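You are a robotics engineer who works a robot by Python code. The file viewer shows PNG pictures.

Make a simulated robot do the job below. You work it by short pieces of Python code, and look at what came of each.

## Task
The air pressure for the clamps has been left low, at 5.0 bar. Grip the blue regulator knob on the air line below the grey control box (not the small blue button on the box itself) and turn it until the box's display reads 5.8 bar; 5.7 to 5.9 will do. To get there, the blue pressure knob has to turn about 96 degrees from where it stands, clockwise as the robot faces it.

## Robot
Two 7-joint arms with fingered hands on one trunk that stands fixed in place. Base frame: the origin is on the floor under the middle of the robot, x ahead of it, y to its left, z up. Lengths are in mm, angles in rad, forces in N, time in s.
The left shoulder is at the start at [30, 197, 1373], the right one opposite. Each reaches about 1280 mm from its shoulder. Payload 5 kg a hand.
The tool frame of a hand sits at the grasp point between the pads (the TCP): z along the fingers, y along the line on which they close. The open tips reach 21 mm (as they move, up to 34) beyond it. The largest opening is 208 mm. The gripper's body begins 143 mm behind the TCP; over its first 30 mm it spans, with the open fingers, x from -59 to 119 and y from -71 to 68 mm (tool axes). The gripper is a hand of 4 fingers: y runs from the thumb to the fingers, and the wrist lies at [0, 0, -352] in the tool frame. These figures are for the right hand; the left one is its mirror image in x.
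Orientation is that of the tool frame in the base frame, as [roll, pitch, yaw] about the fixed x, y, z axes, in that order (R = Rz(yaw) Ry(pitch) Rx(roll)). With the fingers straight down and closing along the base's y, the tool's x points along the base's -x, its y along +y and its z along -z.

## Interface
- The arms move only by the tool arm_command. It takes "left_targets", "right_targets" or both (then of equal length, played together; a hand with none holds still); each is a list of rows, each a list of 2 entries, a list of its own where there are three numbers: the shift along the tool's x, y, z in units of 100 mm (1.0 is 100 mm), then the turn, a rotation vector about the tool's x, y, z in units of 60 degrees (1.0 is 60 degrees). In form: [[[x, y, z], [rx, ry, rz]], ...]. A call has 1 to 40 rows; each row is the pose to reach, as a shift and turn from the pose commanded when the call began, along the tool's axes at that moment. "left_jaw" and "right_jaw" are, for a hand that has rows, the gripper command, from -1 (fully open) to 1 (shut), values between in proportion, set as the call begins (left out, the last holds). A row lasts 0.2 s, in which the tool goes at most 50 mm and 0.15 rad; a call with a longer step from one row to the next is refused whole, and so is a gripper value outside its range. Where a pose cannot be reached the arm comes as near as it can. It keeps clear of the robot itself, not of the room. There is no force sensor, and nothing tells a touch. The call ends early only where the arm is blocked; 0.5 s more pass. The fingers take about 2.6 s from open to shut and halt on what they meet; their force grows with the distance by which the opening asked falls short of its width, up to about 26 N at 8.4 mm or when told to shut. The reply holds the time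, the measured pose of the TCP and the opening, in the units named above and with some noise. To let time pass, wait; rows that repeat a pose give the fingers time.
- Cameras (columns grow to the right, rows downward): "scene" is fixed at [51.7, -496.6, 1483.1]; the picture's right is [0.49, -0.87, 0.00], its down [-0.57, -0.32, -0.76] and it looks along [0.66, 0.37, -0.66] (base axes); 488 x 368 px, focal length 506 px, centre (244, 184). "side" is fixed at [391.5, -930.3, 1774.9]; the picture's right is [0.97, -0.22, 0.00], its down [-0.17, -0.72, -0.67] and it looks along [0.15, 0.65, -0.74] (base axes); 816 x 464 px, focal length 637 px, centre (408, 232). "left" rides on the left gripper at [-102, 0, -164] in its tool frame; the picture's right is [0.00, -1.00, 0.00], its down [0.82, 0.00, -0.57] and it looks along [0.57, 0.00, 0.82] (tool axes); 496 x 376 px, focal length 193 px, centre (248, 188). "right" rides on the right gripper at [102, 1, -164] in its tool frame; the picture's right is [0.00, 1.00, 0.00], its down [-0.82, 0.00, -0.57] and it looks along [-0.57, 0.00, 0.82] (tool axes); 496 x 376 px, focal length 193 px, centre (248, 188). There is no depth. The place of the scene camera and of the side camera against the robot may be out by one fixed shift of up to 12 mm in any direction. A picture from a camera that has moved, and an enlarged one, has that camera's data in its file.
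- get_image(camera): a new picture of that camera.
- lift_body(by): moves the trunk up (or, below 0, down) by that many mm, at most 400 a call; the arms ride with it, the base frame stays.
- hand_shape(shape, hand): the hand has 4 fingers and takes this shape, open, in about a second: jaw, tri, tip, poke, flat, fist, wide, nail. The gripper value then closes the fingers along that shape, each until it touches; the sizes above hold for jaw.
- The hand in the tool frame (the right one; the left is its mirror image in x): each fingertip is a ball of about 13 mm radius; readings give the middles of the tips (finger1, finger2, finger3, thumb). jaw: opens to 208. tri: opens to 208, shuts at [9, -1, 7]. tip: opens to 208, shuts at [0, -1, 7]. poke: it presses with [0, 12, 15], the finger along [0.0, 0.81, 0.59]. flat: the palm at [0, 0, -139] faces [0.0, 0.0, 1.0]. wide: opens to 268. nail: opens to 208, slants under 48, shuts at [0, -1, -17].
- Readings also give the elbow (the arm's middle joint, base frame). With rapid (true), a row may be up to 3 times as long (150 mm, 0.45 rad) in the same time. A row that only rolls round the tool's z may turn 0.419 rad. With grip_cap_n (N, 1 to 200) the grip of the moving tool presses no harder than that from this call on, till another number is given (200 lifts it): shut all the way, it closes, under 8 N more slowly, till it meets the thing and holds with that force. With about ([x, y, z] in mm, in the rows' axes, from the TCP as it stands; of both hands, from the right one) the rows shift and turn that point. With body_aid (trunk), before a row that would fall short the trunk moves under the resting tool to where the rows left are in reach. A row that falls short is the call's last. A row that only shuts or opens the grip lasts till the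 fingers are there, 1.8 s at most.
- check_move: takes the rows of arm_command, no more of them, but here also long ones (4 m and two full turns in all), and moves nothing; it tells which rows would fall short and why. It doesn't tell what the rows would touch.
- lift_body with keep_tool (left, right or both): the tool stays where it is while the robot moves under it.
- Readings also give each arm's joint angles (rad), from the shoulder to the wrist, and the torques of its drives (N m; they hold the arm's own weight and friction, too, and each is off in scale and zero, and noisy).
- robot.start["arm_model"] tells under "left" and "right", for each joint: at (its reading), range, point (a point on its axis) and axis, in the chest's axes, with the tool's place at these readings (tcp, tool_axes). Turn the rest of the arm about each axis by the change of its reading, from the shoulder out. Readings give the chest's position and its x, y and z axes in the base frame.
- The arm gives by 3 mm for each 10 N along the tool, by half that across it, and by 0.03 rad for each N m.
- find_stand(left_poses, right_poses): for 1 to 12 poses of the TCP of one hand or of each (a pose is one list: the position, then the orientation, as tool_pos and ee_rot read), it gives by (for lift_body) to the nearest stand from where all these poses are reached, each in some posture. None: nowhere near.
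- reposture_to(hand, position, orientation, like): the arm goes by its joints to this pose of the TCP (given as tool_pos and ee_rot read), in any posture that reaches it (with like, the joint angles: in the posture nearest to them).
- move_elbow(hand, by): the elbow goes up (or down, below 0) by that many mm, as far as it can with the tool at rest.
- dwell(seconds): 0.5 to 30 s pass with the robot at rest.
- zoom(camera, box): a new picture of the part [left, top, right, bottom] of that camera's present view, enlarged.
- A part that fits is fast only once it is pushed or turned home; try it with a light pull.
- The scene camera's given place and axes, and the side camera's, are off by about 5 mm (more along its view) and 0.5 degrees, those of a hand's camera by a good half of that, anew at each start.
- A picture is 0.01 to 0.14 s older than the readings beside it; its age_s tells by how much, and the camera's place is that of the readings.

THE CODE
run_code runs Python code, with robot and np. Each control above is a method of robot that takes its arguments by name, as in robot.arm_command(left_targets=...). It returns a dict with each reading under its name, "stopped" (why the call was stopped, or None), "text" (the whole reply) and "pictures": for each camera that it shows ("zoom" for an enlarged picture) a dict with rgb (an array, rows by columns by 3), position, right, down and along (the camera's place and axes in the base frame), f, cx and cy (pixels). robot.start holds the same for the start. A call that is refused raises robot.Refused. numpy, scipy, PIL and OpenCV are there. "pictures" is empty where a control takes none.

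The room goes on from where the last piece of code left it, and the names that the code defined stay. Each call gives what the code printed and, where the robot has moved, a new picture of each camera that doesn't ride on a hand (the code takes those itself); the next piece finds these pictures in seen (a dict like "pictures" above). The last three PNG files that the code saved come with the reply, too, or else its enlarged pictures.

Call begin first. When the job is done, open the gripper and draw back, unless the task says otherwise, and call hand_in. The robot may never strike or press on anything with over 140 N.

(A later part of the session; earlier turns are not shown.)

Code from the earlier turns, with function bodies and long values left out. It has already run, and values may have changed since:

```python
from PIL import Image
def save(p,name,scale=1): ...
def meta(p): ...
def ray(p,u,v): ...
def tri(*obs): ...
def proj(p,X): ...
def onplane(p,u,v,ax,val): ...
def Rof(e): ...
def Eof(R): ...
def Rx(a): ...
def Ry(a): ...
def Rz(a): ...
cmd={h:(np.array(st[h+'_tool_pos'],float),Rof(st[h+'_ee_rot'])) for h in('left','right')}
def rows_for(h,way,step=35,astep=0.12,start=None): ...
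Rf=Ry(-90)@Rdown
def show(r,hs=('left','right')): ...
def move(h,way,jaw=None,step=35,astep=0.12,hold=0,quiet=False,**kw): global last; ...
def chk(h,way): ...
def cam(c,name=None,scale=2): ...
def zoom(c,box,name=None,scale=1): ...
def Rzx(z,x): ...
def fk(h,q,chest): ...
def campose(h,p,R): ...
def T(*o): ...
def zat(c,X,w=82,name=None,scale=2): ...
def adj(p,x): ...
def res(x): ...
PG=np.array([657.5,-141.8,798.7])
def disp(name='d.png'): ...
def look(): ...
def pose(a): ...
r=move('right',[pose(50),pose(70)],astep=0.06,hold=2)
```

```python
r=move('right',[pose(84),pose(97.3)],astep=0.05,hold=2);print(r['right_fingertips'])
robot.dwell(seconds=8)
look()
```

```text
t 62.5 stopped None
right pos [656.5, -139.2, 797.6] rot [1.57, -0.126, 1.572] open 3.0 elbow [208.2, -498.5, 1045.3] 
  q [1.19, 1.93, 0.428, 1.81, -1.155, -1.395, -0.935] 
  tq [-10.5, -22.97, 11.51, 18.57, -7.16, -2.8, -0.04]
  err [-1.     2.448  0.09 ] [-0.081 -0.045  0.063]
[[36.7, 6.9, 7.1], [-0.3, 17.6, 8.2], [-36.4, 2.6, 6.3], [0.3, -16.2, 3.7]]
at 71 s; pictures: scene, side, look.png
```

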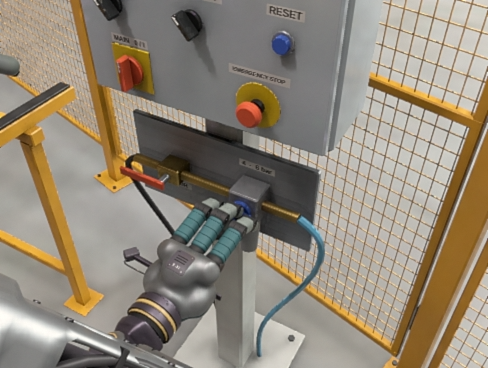

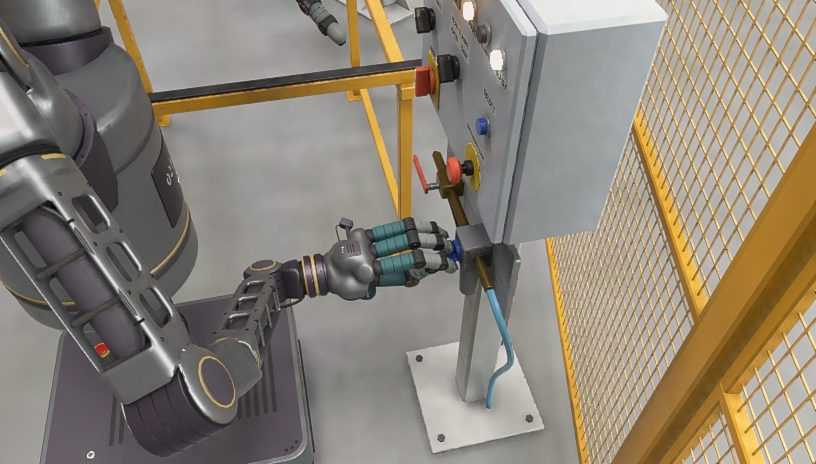

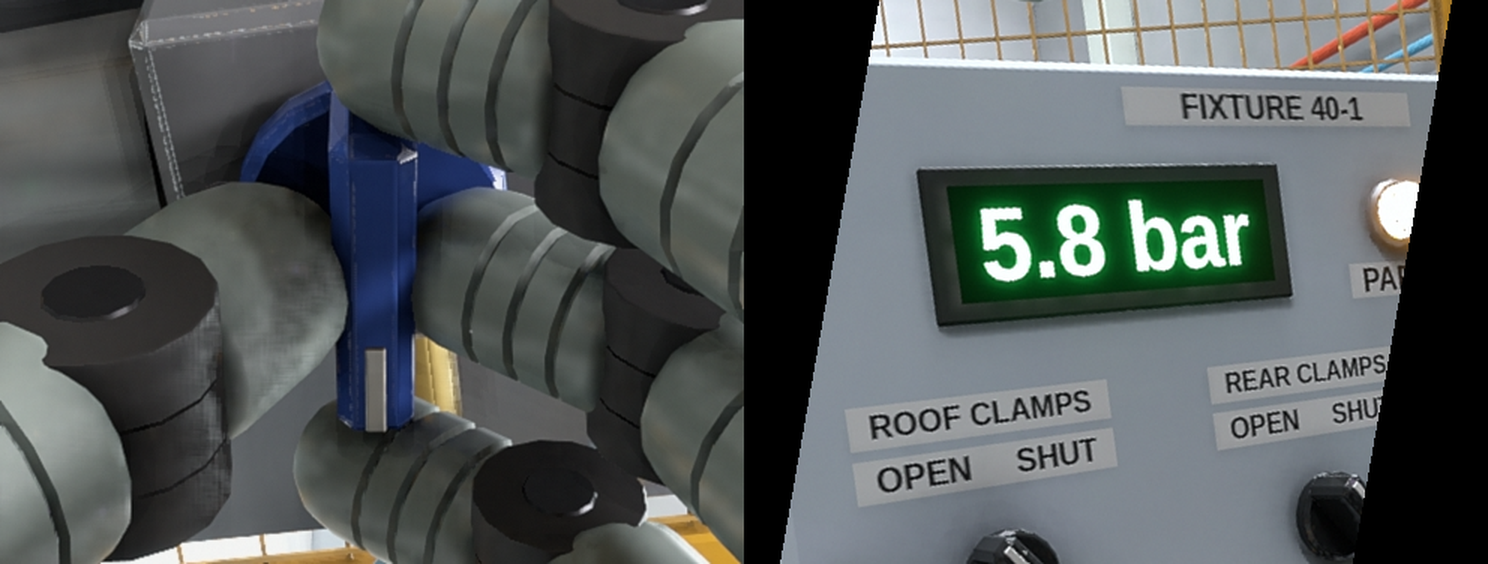

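```python
r=move('right',[pose(97.3)],jaw=0.5,hold=5);print(r['right_fingertips'])
robot.dwell(seconds=3)
look()
```

```text
t 72.9 stopped None
right pos [656.5, -139.1, 799.0] rot [1.568, -0.126, 1.572] open 52.8 elbow [206.8, -498.6, 1045.5] 
  q [1.19, 1.929, 0.428, 1.812, -1.154, -1.395, -0.937] 
  tq [-8.55, -23.51, 11.11, 16.4, -5.1, -2.22, -0.05]
  err [-1.     2.548  1.49 ] [-0.081 -0.159  0.049]
[[36.9, 38.5, 8.4], [0.4, 38.7, 7.6], [-36.1, 39.0, 7.6], [0.7, -42.0, 5.2]]
at 76 s; pictures: scene, side, look.png
```

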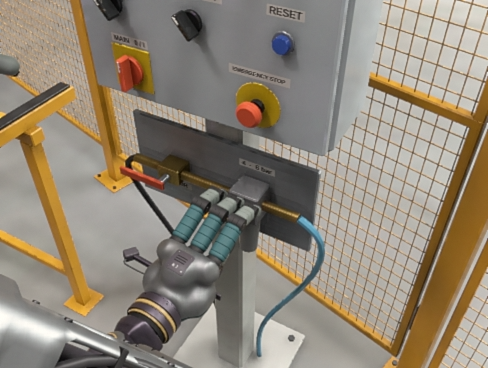

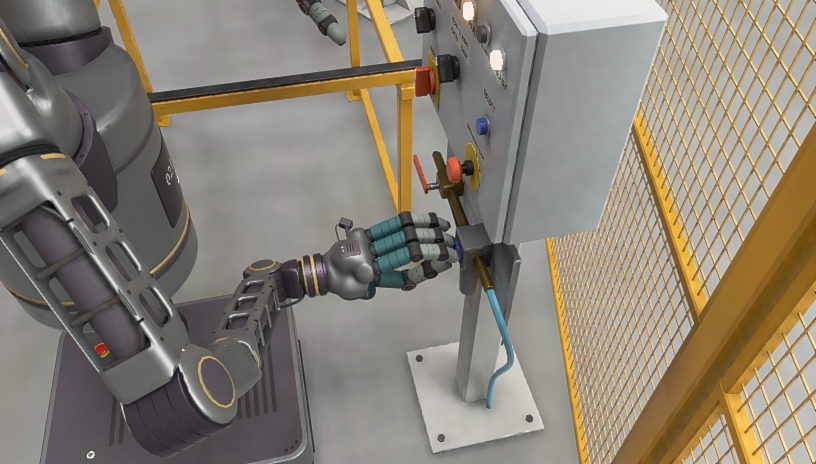

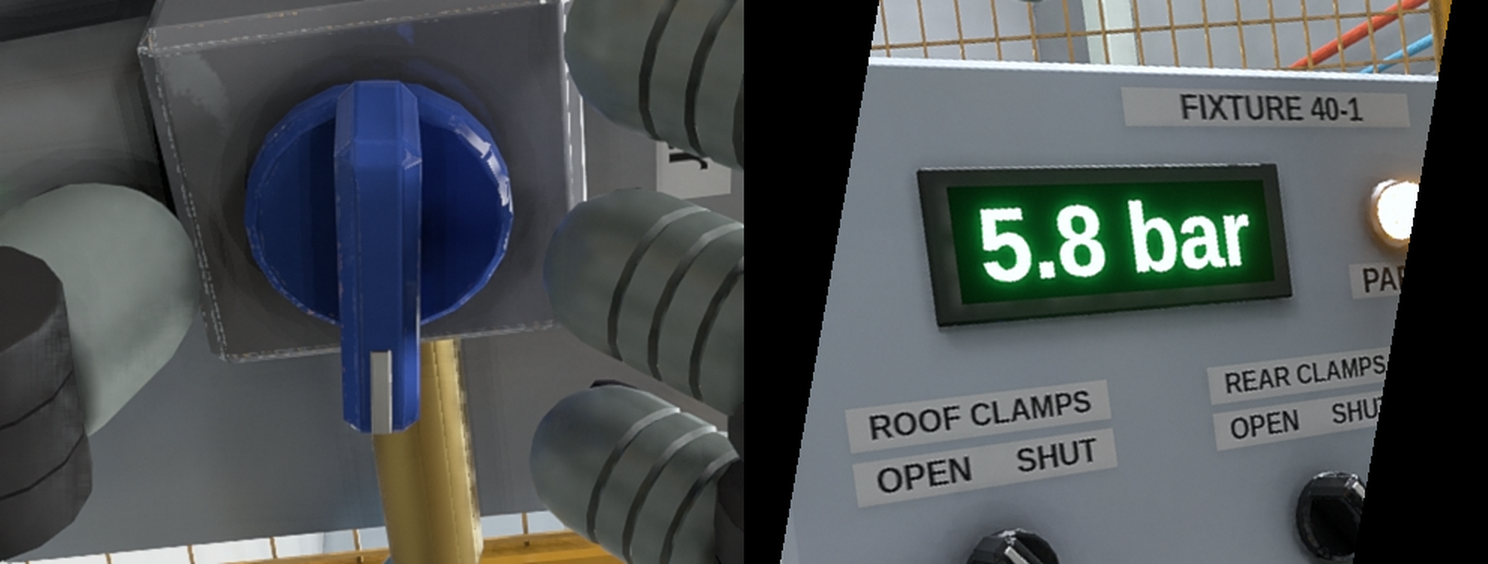

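```python
R=Rx(97.3)@Rf
move('right',[([590,-141.6,797.5],R)],step=15)
chk('right',[([520,-200,797.5],R)])
move('right',[([520,-200,797.5],R)],step=20)
move('right',[cmd['right']],jaw=-1,hold=3)
r=robot.dwell(seconds=15);show(r)
disp()
p=cam('left','l.png')
z=zoom('scene',[200,178,282,240],'zc.png',1)
```

```text
t 77.5 stopped None
right pos [588.3, -139.2, 798.7] rot [1.57, -0.126, 1.572] open 52.8 elbow [175.2, -511.1, 1040.8] 
  q [1.26, 1.929, 0.323, 1.888, -1.23, -1.47, -0.963] 
  tq [-7.35, -20.36, 9.55, 17.04, -5.1, -2.24, -0.08]
  err [-1.7  2.4  1.2] [-0.081 -0.045  0.063]
every row is in reach
right fingertips at the last pose, as now bent (base frame): [[527.0, -166.0, 842.0], [527.0, -203.0, 838.0], [527.0, -240.0, 833.0], [524.0, -193.0, 758.0]]
t 79.0 stopped None
right pos [518.2, -199.2, 798.0] rot [1.572, -0.126, 1.576] open 52.8 elbow [132.5, -554.0, 1066.7] 
  q [1.36, 1.831, 0.192, 1.951, -1.333, -1.517, -0.89] 
  tq [-5.41, -22.8, 6.87, 16.78, -5.05, -2.58, -0.05]
  err [-1.8  0.8  0.5] [-0.081  0.068  0.307]
t 81.7 stopped None
right pos [518.5, -198.8, 798.2] rot [1.571, -0.125, 1.573] open 207.1 elbow [133.2, -551.5, 1068.3] 
  q [1.361, 1.834, 0.194, 1.95, -1.333, -1.52, -0.892] 
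  tq [-4.67, -23.17, 6.58, 16.94, -4.94, -2.44, -0.05]
  err [-1.5  1.2  0.7] [-0.138  0.011  0.128]
t 96.7 stopped None
left pos [508.9, 171.9, 1218.0] rot [1.783, -0.232, 0.513] open 208.1 elbow [-48.2, 670.1, 1431.2] 
  q [1.85, 1.089, 1.368, 2.428, 0.058, 0.4, -2.105] 
  tq [-4.53, -24.84, 22.92, 1.07, 1.09, 1.84, 0.05]
  err [-1.1  1.9  3. ] [-0.213  0.073  0.26 ]
right pos [518.5, -198.8, 798.2] rot [1.571, -0.125, 1.573] open 207.1 elbow [133.2, -551.5, 1068.3] 
  q [1.361, 1.834, 0.194, 1.95, -1.333, -1.52, -0.892] 
  tq [-5.18, -23.42, 6.88, 16.89, -4.92, -2.54, -0.07]
  err [-1.5  1.2  0.7] [-0.138  0.011  0.128]
at 97 s; pictures: scene, side, d.png, l.png, zc.png
```

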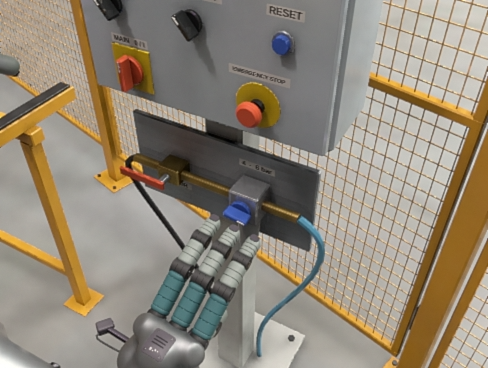

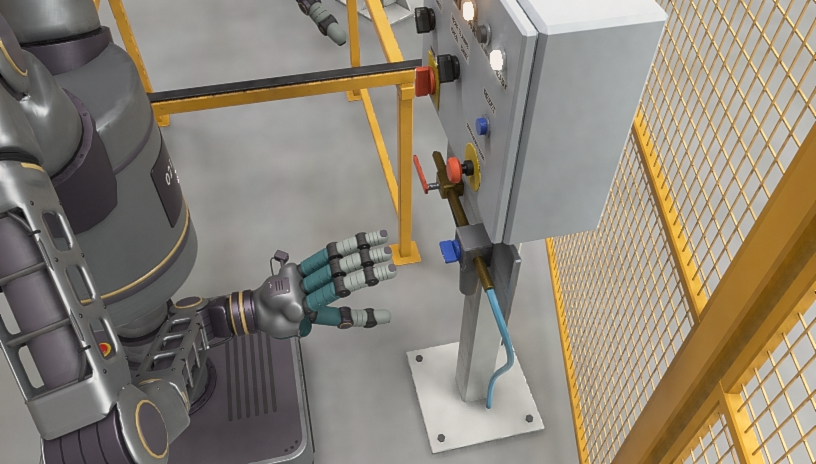

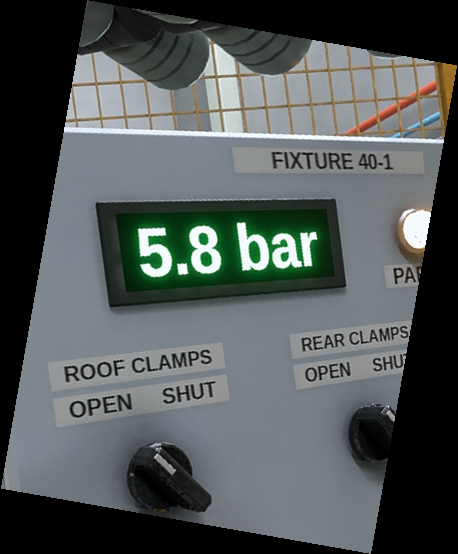

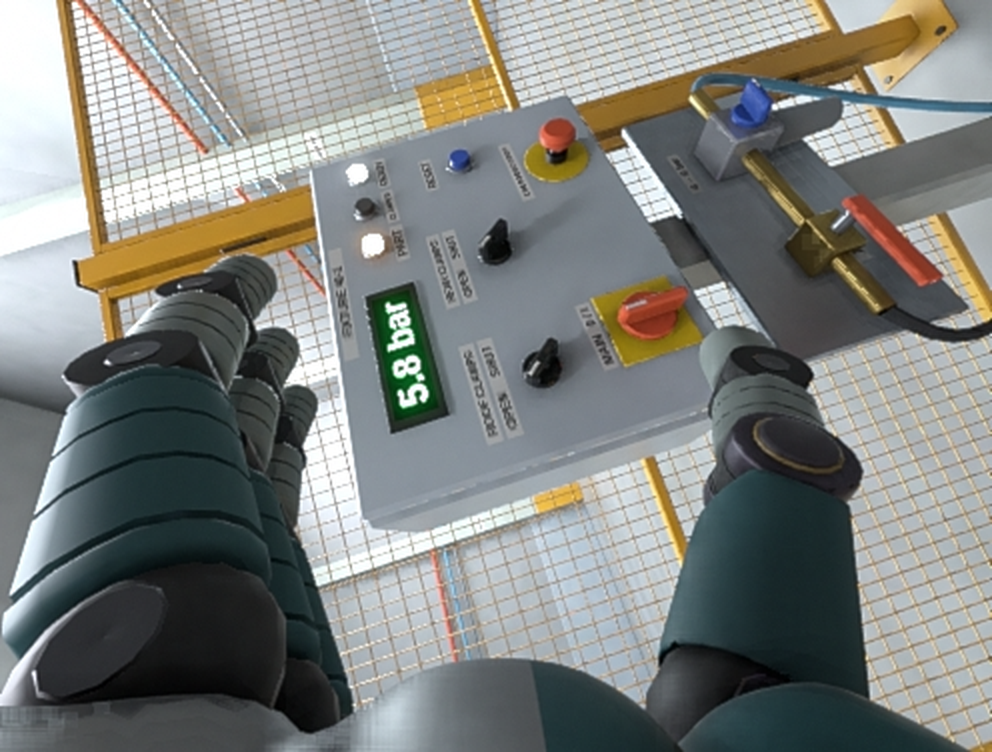

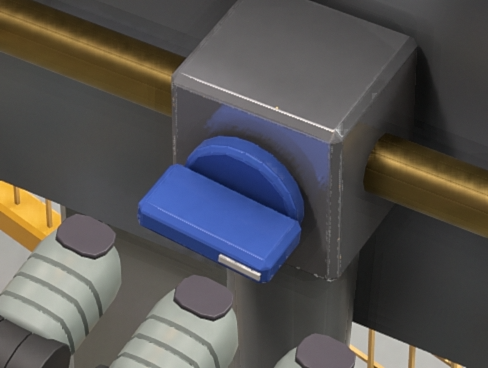

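Request:
hand_in()

```text
Handed in.
```

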